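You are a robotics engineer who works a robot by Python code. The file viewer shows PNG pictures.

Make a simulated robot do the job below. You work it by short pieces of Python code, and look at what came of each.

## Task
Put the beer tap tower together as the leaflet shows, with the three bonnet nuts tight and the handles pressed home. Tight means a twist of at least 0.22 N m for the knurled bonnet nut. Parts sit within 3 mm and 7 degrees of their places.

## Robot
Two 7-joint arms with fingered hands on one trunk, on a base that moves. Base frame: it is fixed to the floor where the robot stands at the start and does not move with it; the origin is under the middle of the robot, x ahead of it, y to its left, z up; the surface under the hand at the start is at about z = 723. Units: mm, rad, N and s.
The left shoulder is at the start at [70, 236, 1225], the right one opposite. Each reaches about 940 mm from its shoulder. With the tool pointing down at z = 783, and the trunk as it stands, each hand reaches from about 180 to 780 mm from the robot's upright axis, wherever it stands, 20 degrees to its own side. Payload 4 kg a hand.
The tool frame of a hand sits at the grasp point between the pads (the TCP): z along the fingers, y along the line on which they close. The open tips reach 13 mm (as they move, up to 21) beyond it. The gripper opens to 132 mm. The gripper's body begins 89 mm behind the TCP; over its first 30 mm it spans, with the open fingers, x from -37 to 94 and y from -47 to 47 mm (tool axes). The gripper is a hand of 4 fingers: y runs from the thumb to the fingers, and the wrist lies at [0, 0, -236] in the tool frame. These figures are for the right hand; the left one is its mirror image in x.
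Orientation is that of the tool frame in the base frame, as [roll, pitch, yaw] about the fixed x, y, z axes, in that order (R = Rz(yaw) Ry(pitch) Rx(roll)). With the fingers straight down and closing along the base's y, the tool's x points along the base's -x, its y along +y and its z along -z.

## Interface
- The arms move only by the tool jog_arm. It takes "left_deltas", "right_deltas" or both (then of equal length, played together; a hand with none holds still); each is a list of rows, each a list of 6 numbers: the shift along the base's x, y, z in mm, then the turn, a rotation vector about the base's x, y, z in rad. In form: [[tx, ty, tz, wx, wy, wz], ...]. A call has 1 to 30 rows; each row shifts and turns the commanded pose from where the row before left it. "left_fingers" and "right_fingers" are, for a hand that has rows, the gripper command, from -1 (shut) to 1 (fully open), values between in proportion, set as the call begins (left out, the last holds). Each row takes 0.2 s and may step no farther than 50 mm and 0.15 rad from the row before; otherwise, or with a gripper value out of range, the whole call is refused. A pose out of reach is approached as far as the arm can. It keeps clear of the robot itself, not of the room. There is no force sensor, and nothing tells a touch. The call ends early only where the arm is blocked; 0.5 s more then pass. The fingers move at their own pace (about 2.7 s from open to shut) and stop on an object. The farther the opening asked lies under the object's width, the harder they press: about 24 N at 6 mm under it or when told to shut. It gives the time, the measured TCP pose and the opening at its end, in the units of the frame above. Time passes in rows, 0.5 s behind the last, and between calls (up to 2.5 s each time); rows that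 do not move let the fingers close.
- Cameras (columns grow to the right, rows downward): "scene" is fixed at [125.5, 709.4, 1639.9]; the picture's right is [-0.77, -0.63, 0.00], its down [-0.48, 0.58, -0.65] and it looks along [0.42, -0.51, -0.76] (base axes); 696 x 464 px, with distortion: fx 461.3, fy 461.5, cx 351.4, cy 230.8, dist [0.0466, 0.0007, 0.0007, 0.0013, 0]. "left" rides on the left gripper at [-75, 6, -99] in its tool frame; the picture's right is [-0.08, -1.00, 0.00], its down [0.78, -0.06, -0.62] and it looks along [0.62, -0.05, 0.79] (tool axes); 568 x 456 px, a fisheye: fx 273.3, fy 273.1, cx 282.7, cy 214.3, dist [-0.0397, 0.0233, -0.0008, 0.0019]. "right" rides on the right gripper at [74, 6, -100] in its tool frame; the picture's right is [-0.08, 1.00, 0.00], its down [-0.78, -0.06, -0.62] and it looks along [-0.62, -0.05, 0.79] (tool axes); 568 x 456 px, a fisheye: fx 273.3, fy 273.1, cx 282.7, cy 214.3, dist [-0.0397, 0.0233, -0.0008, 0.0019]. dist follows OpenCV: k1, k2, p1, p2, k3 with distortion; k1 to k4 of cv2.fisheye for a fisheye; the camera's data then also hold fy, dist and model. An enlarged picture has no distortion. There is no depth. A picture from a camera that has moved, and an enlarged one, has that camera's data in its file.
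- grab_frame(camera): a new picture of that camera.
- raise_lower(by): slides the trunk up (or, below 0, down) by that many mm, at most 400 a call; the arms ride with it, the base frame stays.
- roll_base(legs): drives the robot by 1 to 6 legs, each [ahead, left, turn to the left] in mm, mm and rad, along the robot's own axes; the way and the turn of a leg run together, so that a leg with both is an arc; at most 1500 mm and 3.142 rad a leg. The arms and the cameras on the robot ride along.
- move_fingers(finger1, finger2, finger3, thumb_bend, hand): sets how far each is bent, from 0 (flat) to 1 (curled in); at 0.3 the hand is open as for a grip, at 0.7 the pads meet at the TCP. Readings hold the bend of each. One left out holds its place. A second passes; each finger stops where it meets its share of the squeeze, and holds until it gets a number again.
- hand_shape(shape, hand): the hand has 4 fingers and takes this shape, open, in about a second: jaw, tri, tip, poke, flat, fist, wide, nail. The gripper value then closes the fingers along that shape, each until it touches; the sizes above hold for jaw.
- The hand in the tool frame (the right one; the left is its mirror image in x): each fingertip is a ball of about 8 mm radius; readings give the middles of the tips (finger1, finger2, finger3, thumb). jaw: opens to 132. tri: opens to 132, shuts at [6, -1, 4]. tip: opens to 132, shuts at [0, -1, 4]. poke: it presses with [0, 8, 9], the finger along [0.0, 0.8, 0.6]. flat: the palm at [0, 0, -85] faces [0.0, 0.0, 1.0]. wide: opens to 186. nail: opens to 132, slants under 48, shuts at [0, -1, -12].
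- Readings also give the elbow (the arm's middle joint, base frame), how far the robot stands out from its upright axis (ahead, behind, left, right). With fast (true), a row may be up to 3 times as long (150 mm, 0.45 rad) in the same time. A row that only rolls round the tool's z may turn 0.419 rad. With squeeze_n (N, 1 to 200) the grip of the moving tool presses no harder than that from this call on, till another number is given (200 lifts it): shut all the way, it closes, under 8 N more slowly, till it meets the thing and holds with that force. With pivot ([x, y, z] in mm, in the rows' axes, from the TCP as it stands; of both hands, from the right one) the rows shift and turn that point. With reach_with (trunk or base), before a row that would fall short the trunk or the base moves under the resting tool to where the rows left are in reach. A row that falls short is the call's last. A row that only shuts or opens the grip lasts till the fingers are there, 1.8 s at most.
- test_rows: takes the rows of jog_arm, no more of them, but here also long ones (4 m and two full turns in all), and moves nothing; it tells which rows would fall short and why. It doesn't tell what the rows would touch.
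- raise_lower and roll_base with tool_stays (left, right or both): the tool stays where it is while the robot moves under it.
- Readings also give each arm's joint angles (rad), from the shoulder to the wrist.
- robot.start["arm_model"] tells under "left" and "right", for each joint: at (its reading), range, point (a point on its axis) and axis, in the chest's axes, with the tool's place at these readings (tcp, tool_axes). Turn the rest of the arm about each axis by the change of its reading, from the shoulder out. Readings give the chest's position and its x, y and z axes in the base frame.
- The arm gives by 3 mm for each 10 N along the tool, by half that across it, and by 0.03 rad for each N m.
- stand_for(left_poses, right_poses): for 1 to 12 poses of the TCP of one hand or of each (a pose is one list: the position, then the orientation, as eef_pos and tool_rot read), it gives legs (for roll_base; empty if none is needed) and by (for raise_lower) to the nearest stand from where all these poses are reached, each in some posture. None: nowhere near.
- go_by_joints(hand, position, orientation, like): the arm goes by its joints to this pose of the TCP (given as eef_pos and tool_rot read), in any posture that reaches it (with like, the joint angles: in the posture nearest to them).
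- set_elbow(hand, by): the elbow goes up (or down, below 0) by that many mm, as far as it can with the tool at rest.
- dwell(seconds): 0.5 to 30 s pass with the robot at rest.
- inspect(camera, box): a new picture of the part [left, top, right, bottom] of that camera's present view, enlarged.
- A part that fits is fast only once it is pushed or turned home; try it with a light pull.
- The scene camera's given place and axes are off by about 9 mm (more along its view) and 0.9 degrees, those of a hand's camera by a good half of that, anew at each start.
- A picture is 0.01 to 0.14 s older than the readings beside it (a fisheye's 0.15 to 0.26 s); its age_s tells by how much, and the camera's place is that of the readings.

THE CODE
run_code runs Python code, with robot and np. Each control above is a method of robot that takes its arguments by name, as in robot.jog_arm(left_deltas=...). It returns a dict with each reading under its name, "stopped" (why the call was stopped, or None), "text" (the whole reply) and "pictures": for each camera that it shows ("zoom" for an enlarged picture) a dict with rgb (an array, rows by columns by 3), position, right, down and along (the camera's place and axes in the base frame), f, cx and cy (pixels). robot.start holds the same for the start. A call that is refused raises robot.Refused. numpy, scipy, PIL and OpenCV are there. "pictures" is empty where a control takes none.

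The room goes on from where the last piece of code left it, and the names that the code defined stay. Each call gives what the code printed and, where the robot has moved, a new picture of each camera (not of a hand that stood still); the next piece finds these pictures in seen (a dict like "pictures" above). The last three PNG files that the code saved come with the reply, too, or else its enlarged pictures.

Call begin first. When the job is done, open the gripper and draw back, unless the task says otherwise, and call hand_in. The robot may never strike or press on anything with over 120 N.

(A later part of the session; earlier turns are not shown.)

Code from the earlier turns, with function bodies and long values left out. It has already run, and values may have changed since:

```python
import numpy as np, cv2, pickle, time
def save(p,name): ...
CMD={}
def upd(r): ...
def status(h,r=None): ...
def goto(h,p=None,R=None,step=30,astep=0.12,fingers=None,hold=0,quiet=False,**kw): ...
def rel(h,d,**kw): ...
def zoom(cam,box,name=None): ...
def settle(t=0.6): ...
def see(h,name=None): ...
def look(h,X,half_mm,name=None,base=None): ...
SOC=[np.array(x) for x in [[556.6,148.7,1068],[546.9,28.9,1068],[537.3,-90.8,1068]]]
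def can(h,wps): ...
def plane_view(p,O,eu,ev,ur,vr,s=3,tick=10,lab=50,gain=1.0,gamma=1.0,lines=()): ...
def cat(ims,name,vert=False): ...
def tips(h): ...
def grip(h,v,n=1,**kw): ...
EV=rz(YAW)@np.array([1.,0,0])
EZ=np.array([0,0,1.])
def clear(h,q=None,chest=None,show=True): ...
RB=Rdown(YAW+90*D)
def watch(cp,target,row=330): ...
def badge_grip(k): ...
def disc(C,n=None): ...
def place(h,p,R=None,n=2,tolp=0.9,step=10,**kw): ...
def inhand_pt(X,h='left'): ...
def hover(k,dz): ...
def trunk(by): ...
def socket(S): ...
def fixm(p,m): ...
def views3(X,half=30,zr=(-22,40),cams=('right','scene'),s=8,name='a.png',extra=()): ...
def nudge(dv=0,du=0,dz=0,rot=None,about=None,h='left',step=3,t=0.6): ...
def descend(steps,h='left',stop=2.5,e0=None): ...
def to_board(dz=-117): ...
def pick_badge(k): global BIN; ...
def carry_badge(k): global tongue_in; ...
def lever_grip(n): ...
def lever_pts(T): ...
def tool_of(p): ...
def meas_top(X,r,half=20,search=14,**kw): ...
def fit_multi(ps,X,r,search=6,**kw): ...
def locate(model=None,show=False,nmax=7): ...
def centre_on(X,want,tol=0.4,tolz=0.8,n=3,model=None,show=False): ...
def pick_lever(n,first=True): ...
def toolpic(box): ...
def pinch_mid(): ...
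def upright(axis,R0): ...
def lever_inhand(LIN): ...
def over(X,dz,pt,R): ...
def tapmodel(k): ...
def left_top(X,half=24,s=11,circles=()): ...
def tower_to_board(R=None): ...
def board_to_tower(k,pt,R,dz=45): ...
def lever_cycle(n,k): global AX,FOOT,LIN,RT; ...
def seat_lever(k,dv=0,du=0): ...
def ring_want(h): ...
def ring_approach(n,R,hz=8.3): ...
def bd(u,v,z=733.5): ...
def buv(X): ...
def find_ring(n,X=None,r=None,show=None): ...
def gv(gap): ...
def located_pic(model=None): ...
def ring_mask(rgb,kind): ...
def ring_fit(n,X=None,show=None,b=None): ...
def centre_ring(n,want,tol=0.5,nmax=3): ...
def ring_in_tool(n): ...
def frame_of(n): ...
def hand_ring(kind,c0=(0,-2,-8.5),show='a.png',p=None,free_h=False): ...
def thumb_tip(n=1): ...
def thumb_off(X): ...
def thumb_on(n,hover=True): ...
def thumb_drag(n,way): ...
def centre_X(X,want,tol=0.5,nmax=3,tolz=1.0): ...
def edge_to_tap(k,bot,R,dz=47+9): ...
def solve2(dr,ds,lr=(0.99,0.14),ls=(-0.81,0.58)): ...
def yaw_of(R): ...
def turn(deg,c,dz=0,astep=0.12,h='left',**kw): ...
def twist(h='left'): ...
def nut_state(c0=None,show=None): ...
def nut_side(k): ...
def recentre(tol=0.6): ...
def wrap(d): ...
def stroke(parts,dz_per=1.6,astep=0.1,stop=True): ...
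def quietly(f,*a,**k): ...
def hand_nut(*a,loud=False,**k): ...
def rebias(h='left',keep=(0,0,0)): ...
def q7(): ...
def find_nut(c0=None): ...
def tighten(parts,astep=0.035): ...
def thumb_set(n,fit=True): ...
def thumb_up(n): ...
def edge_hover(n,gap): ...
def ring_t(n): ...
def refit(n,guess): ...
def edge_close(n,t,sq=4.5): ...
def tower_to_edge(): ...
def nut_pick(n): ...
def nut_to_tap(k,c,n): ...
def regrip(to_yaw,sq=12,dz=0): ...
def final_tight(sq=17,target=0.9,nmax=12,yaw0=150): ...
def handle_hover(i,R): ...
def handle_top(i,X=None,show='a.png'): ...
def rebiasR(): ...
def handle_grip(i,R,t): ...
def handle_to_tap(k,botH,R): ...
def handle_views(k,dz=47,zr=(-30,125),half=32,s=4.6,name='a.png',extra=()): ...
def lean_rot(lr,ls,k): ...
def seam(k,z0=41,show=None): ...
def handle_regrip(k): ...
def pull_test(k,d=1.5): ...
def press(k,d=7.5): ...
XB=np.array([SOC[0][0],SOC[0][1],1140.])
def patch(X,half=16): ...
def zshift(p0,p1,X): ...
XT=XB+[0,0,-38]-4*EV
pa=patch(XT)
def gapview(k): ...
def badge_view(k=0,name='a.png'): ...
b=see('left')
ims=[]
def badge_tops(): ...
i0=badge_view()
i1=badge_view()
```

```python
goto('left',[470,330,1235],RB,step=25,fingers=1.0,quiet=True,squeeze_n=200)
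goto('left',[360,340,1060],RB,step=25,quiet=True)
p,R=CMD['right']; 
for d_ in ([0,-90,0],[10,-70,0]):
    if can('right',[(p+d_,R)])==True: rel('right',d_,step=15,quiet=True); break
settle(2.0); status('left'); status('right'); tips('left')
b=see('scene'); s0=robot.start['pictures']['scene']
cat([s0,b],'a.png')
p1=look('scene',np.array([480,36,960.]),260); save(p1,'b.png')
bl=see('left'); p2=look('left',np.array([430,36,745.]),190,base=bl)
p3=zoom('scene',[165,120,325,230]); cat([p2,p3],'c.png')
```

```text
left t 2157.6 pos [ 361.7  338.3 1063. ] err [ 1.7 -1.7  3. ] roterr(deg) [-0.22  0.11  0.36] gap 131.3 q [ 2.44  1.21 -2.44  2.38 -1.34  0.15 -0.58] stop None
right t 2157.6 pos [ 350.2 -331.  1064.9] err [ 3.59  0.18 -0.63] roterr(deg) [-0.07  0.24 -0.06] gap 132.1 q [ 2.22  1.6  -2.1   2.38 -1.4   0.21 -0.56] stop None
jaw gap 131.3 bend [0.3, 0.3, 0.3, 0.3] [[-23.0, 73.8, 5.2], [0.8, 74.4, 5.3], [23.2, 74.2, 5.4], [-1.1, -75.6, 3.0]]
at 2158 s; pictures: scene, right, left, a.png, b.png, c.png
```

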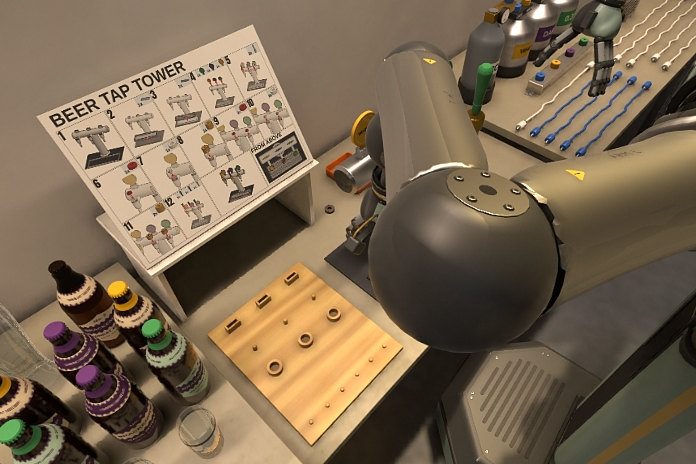

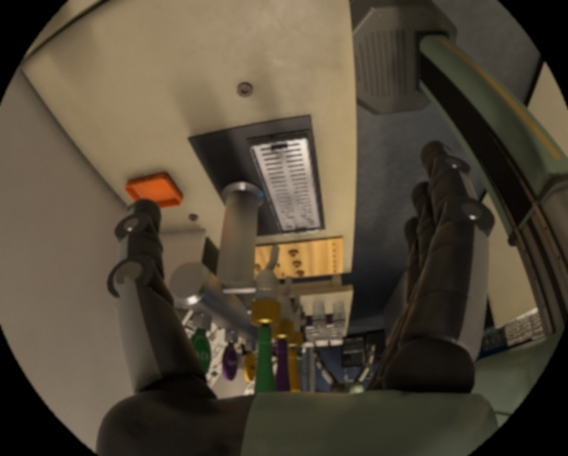

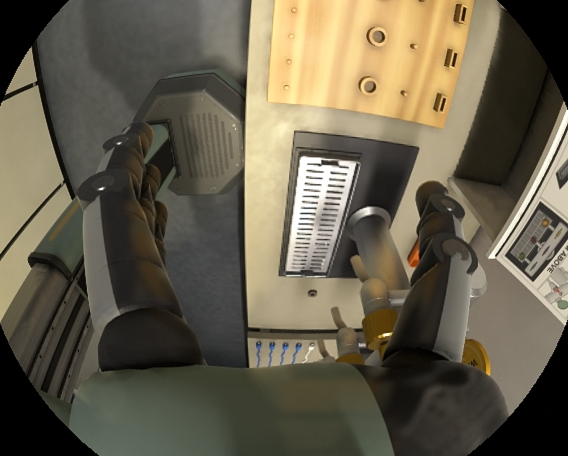

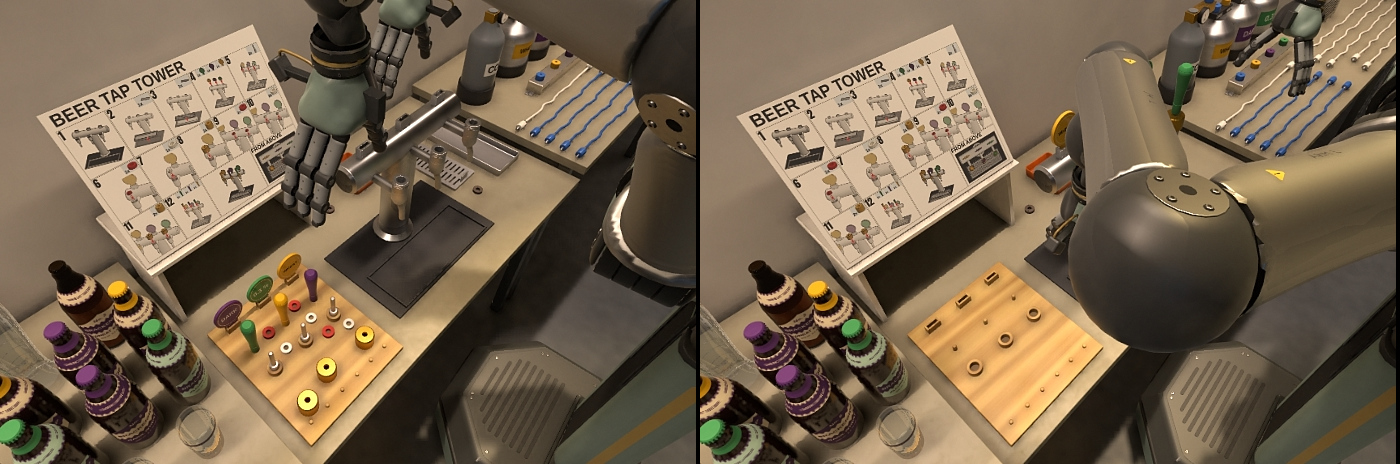

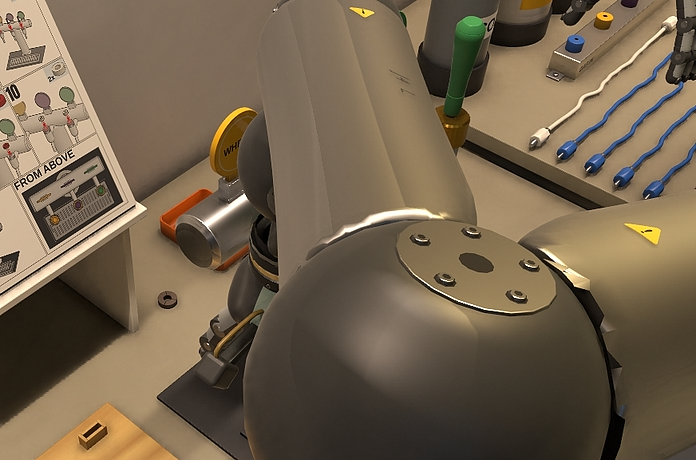

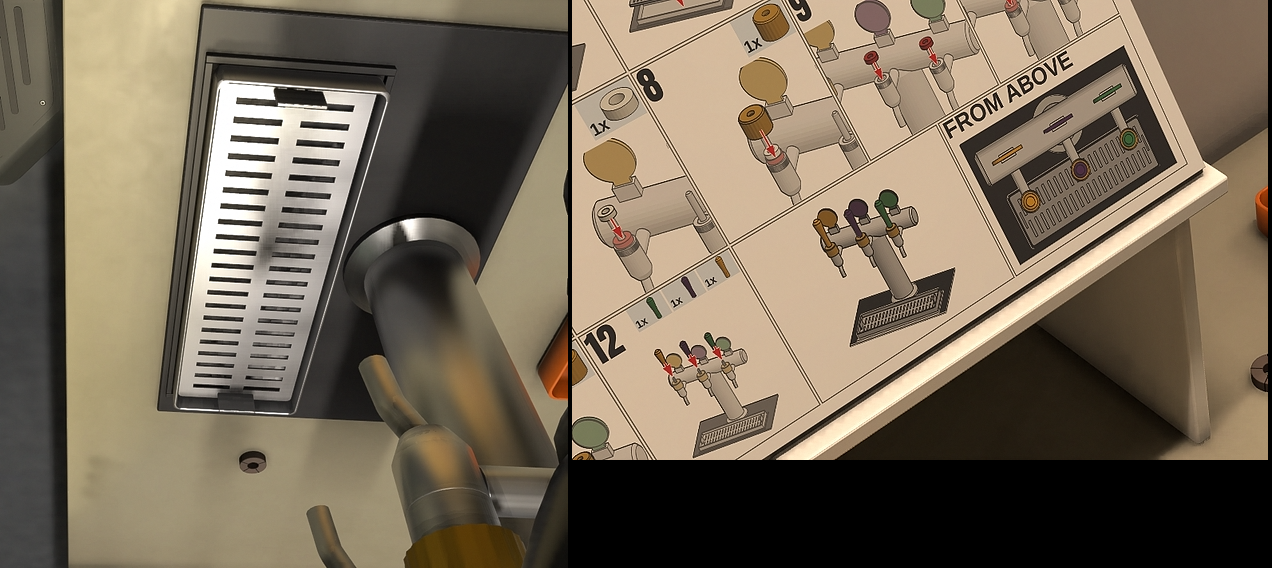

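```python
r = goto('left',[480,420,985],RB)
try:
    print(r['text'][:1500])
except Exception as e:
    print(r)
```

```text
left t 2159.4 pos [479.5 419.1 986.4] err [-0.5 -0.9  1.4] roterr(deg) [-0.06 -0.02  0.19] gap 131.3 q [ 2.01  1.11 -2.29  1.81 -1.22  0.11 -1.  ] stop None
t: 2159.4
left_eef_pos: [479.5, 419.1, 986.4]
left_tool_rot: [3.142, -0.001, -1.646]
left_finger_gap: 131.3
left_shape: jaw
left_bend: [0.3, 0.3, 0.3, 0.3]
left_fingertips: [[-23.0, 73.8, 5.2], [0.8, 74.4, 5.3], [23.2, 74.2, 5.4], [-1.1, -75.6, 3.0]]
left_joint angles: [2.012, 1.114, -2.29, 1.808, -1.215, 0.112, -1.0]
left_elbow: [236.6, 538.9, 1394.1]
right_eef_pos: [349.6, -331.2, 1064.9]
right_tool_rot: [-3.118, 0.292, -1.76]
right_finger_gap: 132.1
right_shape: jaw
right_bend: [0.29, 0.3, 0.3, 0.3]
right_fingertips: [[22.5, 73.7, 5.2], [0.3, 74.0, 4.8], [-22.9, 74.6, 4.8], [-0.1, -75.7, 4.2]]
right_joint angles: [2.224, 1.6, -2.098, 2.386, -1.41, 0.218, -0.555]
right_elbow: [95.0, -584.9, 1336.6]
left joints allow a turn about the tool's z of: [1.92, -4.014]
trunk travel left (down, up): [-822.0, 118.0]
robot x, y, heading: [-1.3, -1.0, -0.001]
stands out: [568.0, 288.0, 617.0, 655.0]
chest position: [2.3, -0.6, 1338.9]
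chest axes: [[1.0, 0.0, -0.0021], [0.0, 1.0, 0.0], [0.0021, 0.0, 1.0]]
at 2159 s; pictures: scene, left
```

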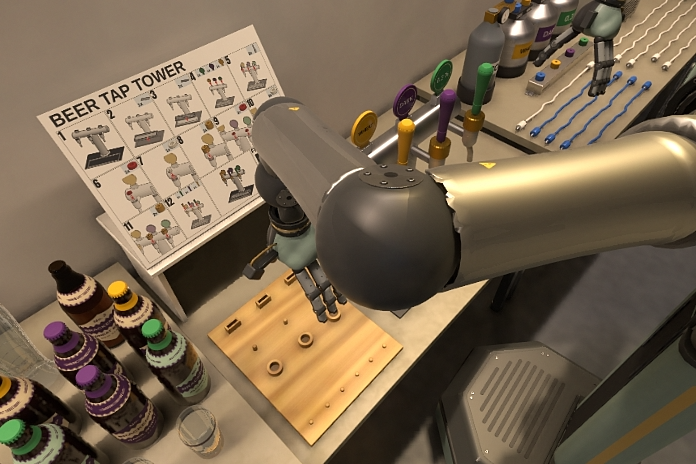

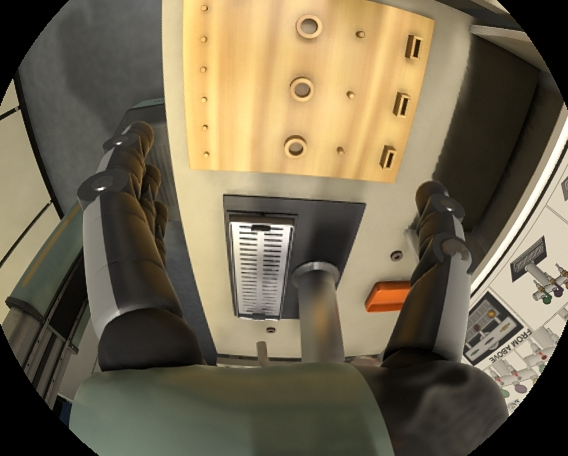

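```python
from PIL import Image
z = robot.inspect(camera='scene', box=[335,45,515,185])
Image.fromarray(z['pictures']['zoom']['rgb']).save('final_tower.png')
z = robot.inspect(camera='scene', box=[30,20,290,280])
Image.fromarray(z['pictures']['zoom']['rgb']).save('final_leaflet.png')
z = robot.grab_frame(camera='right')
Image.fromarray(z['pictures']['right']['rgb']).save('final_right.png')
```

```text
at 2159 s; pictures: final_tower.png, final_leaflet.png, final_right.png
```

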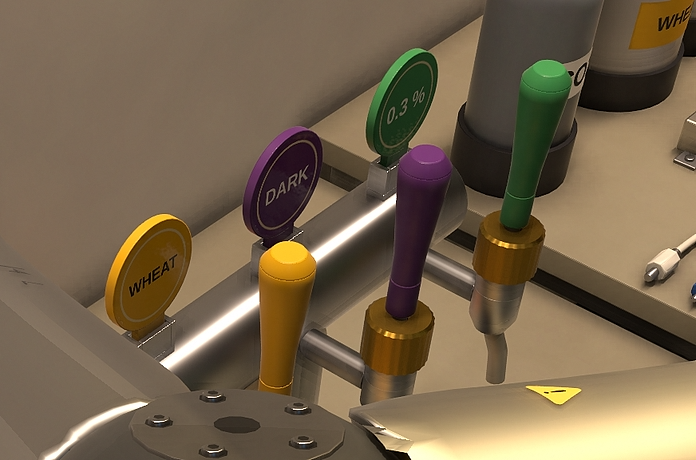

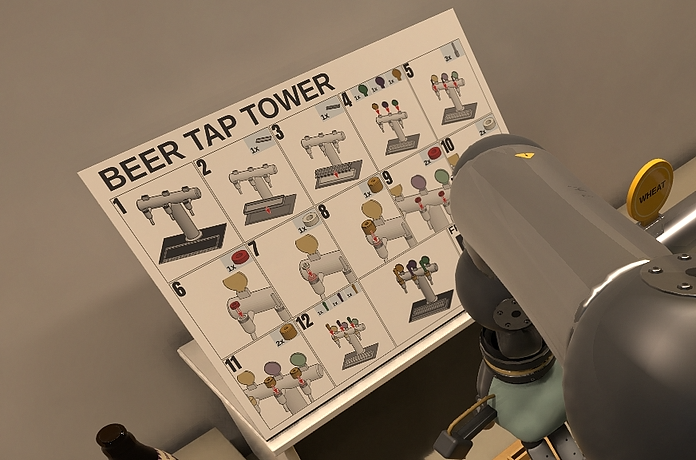

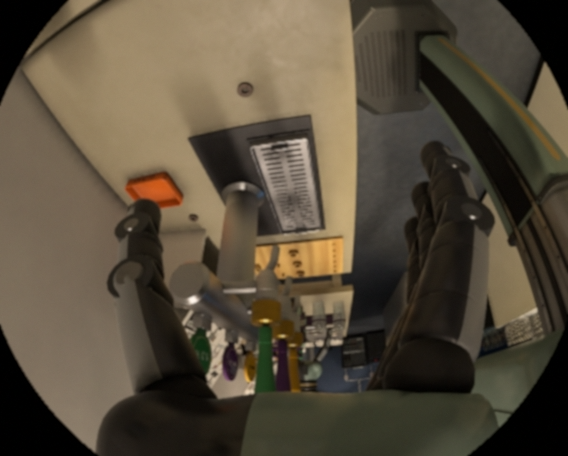

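Request:
hand_in()

```text
Handed in.
```

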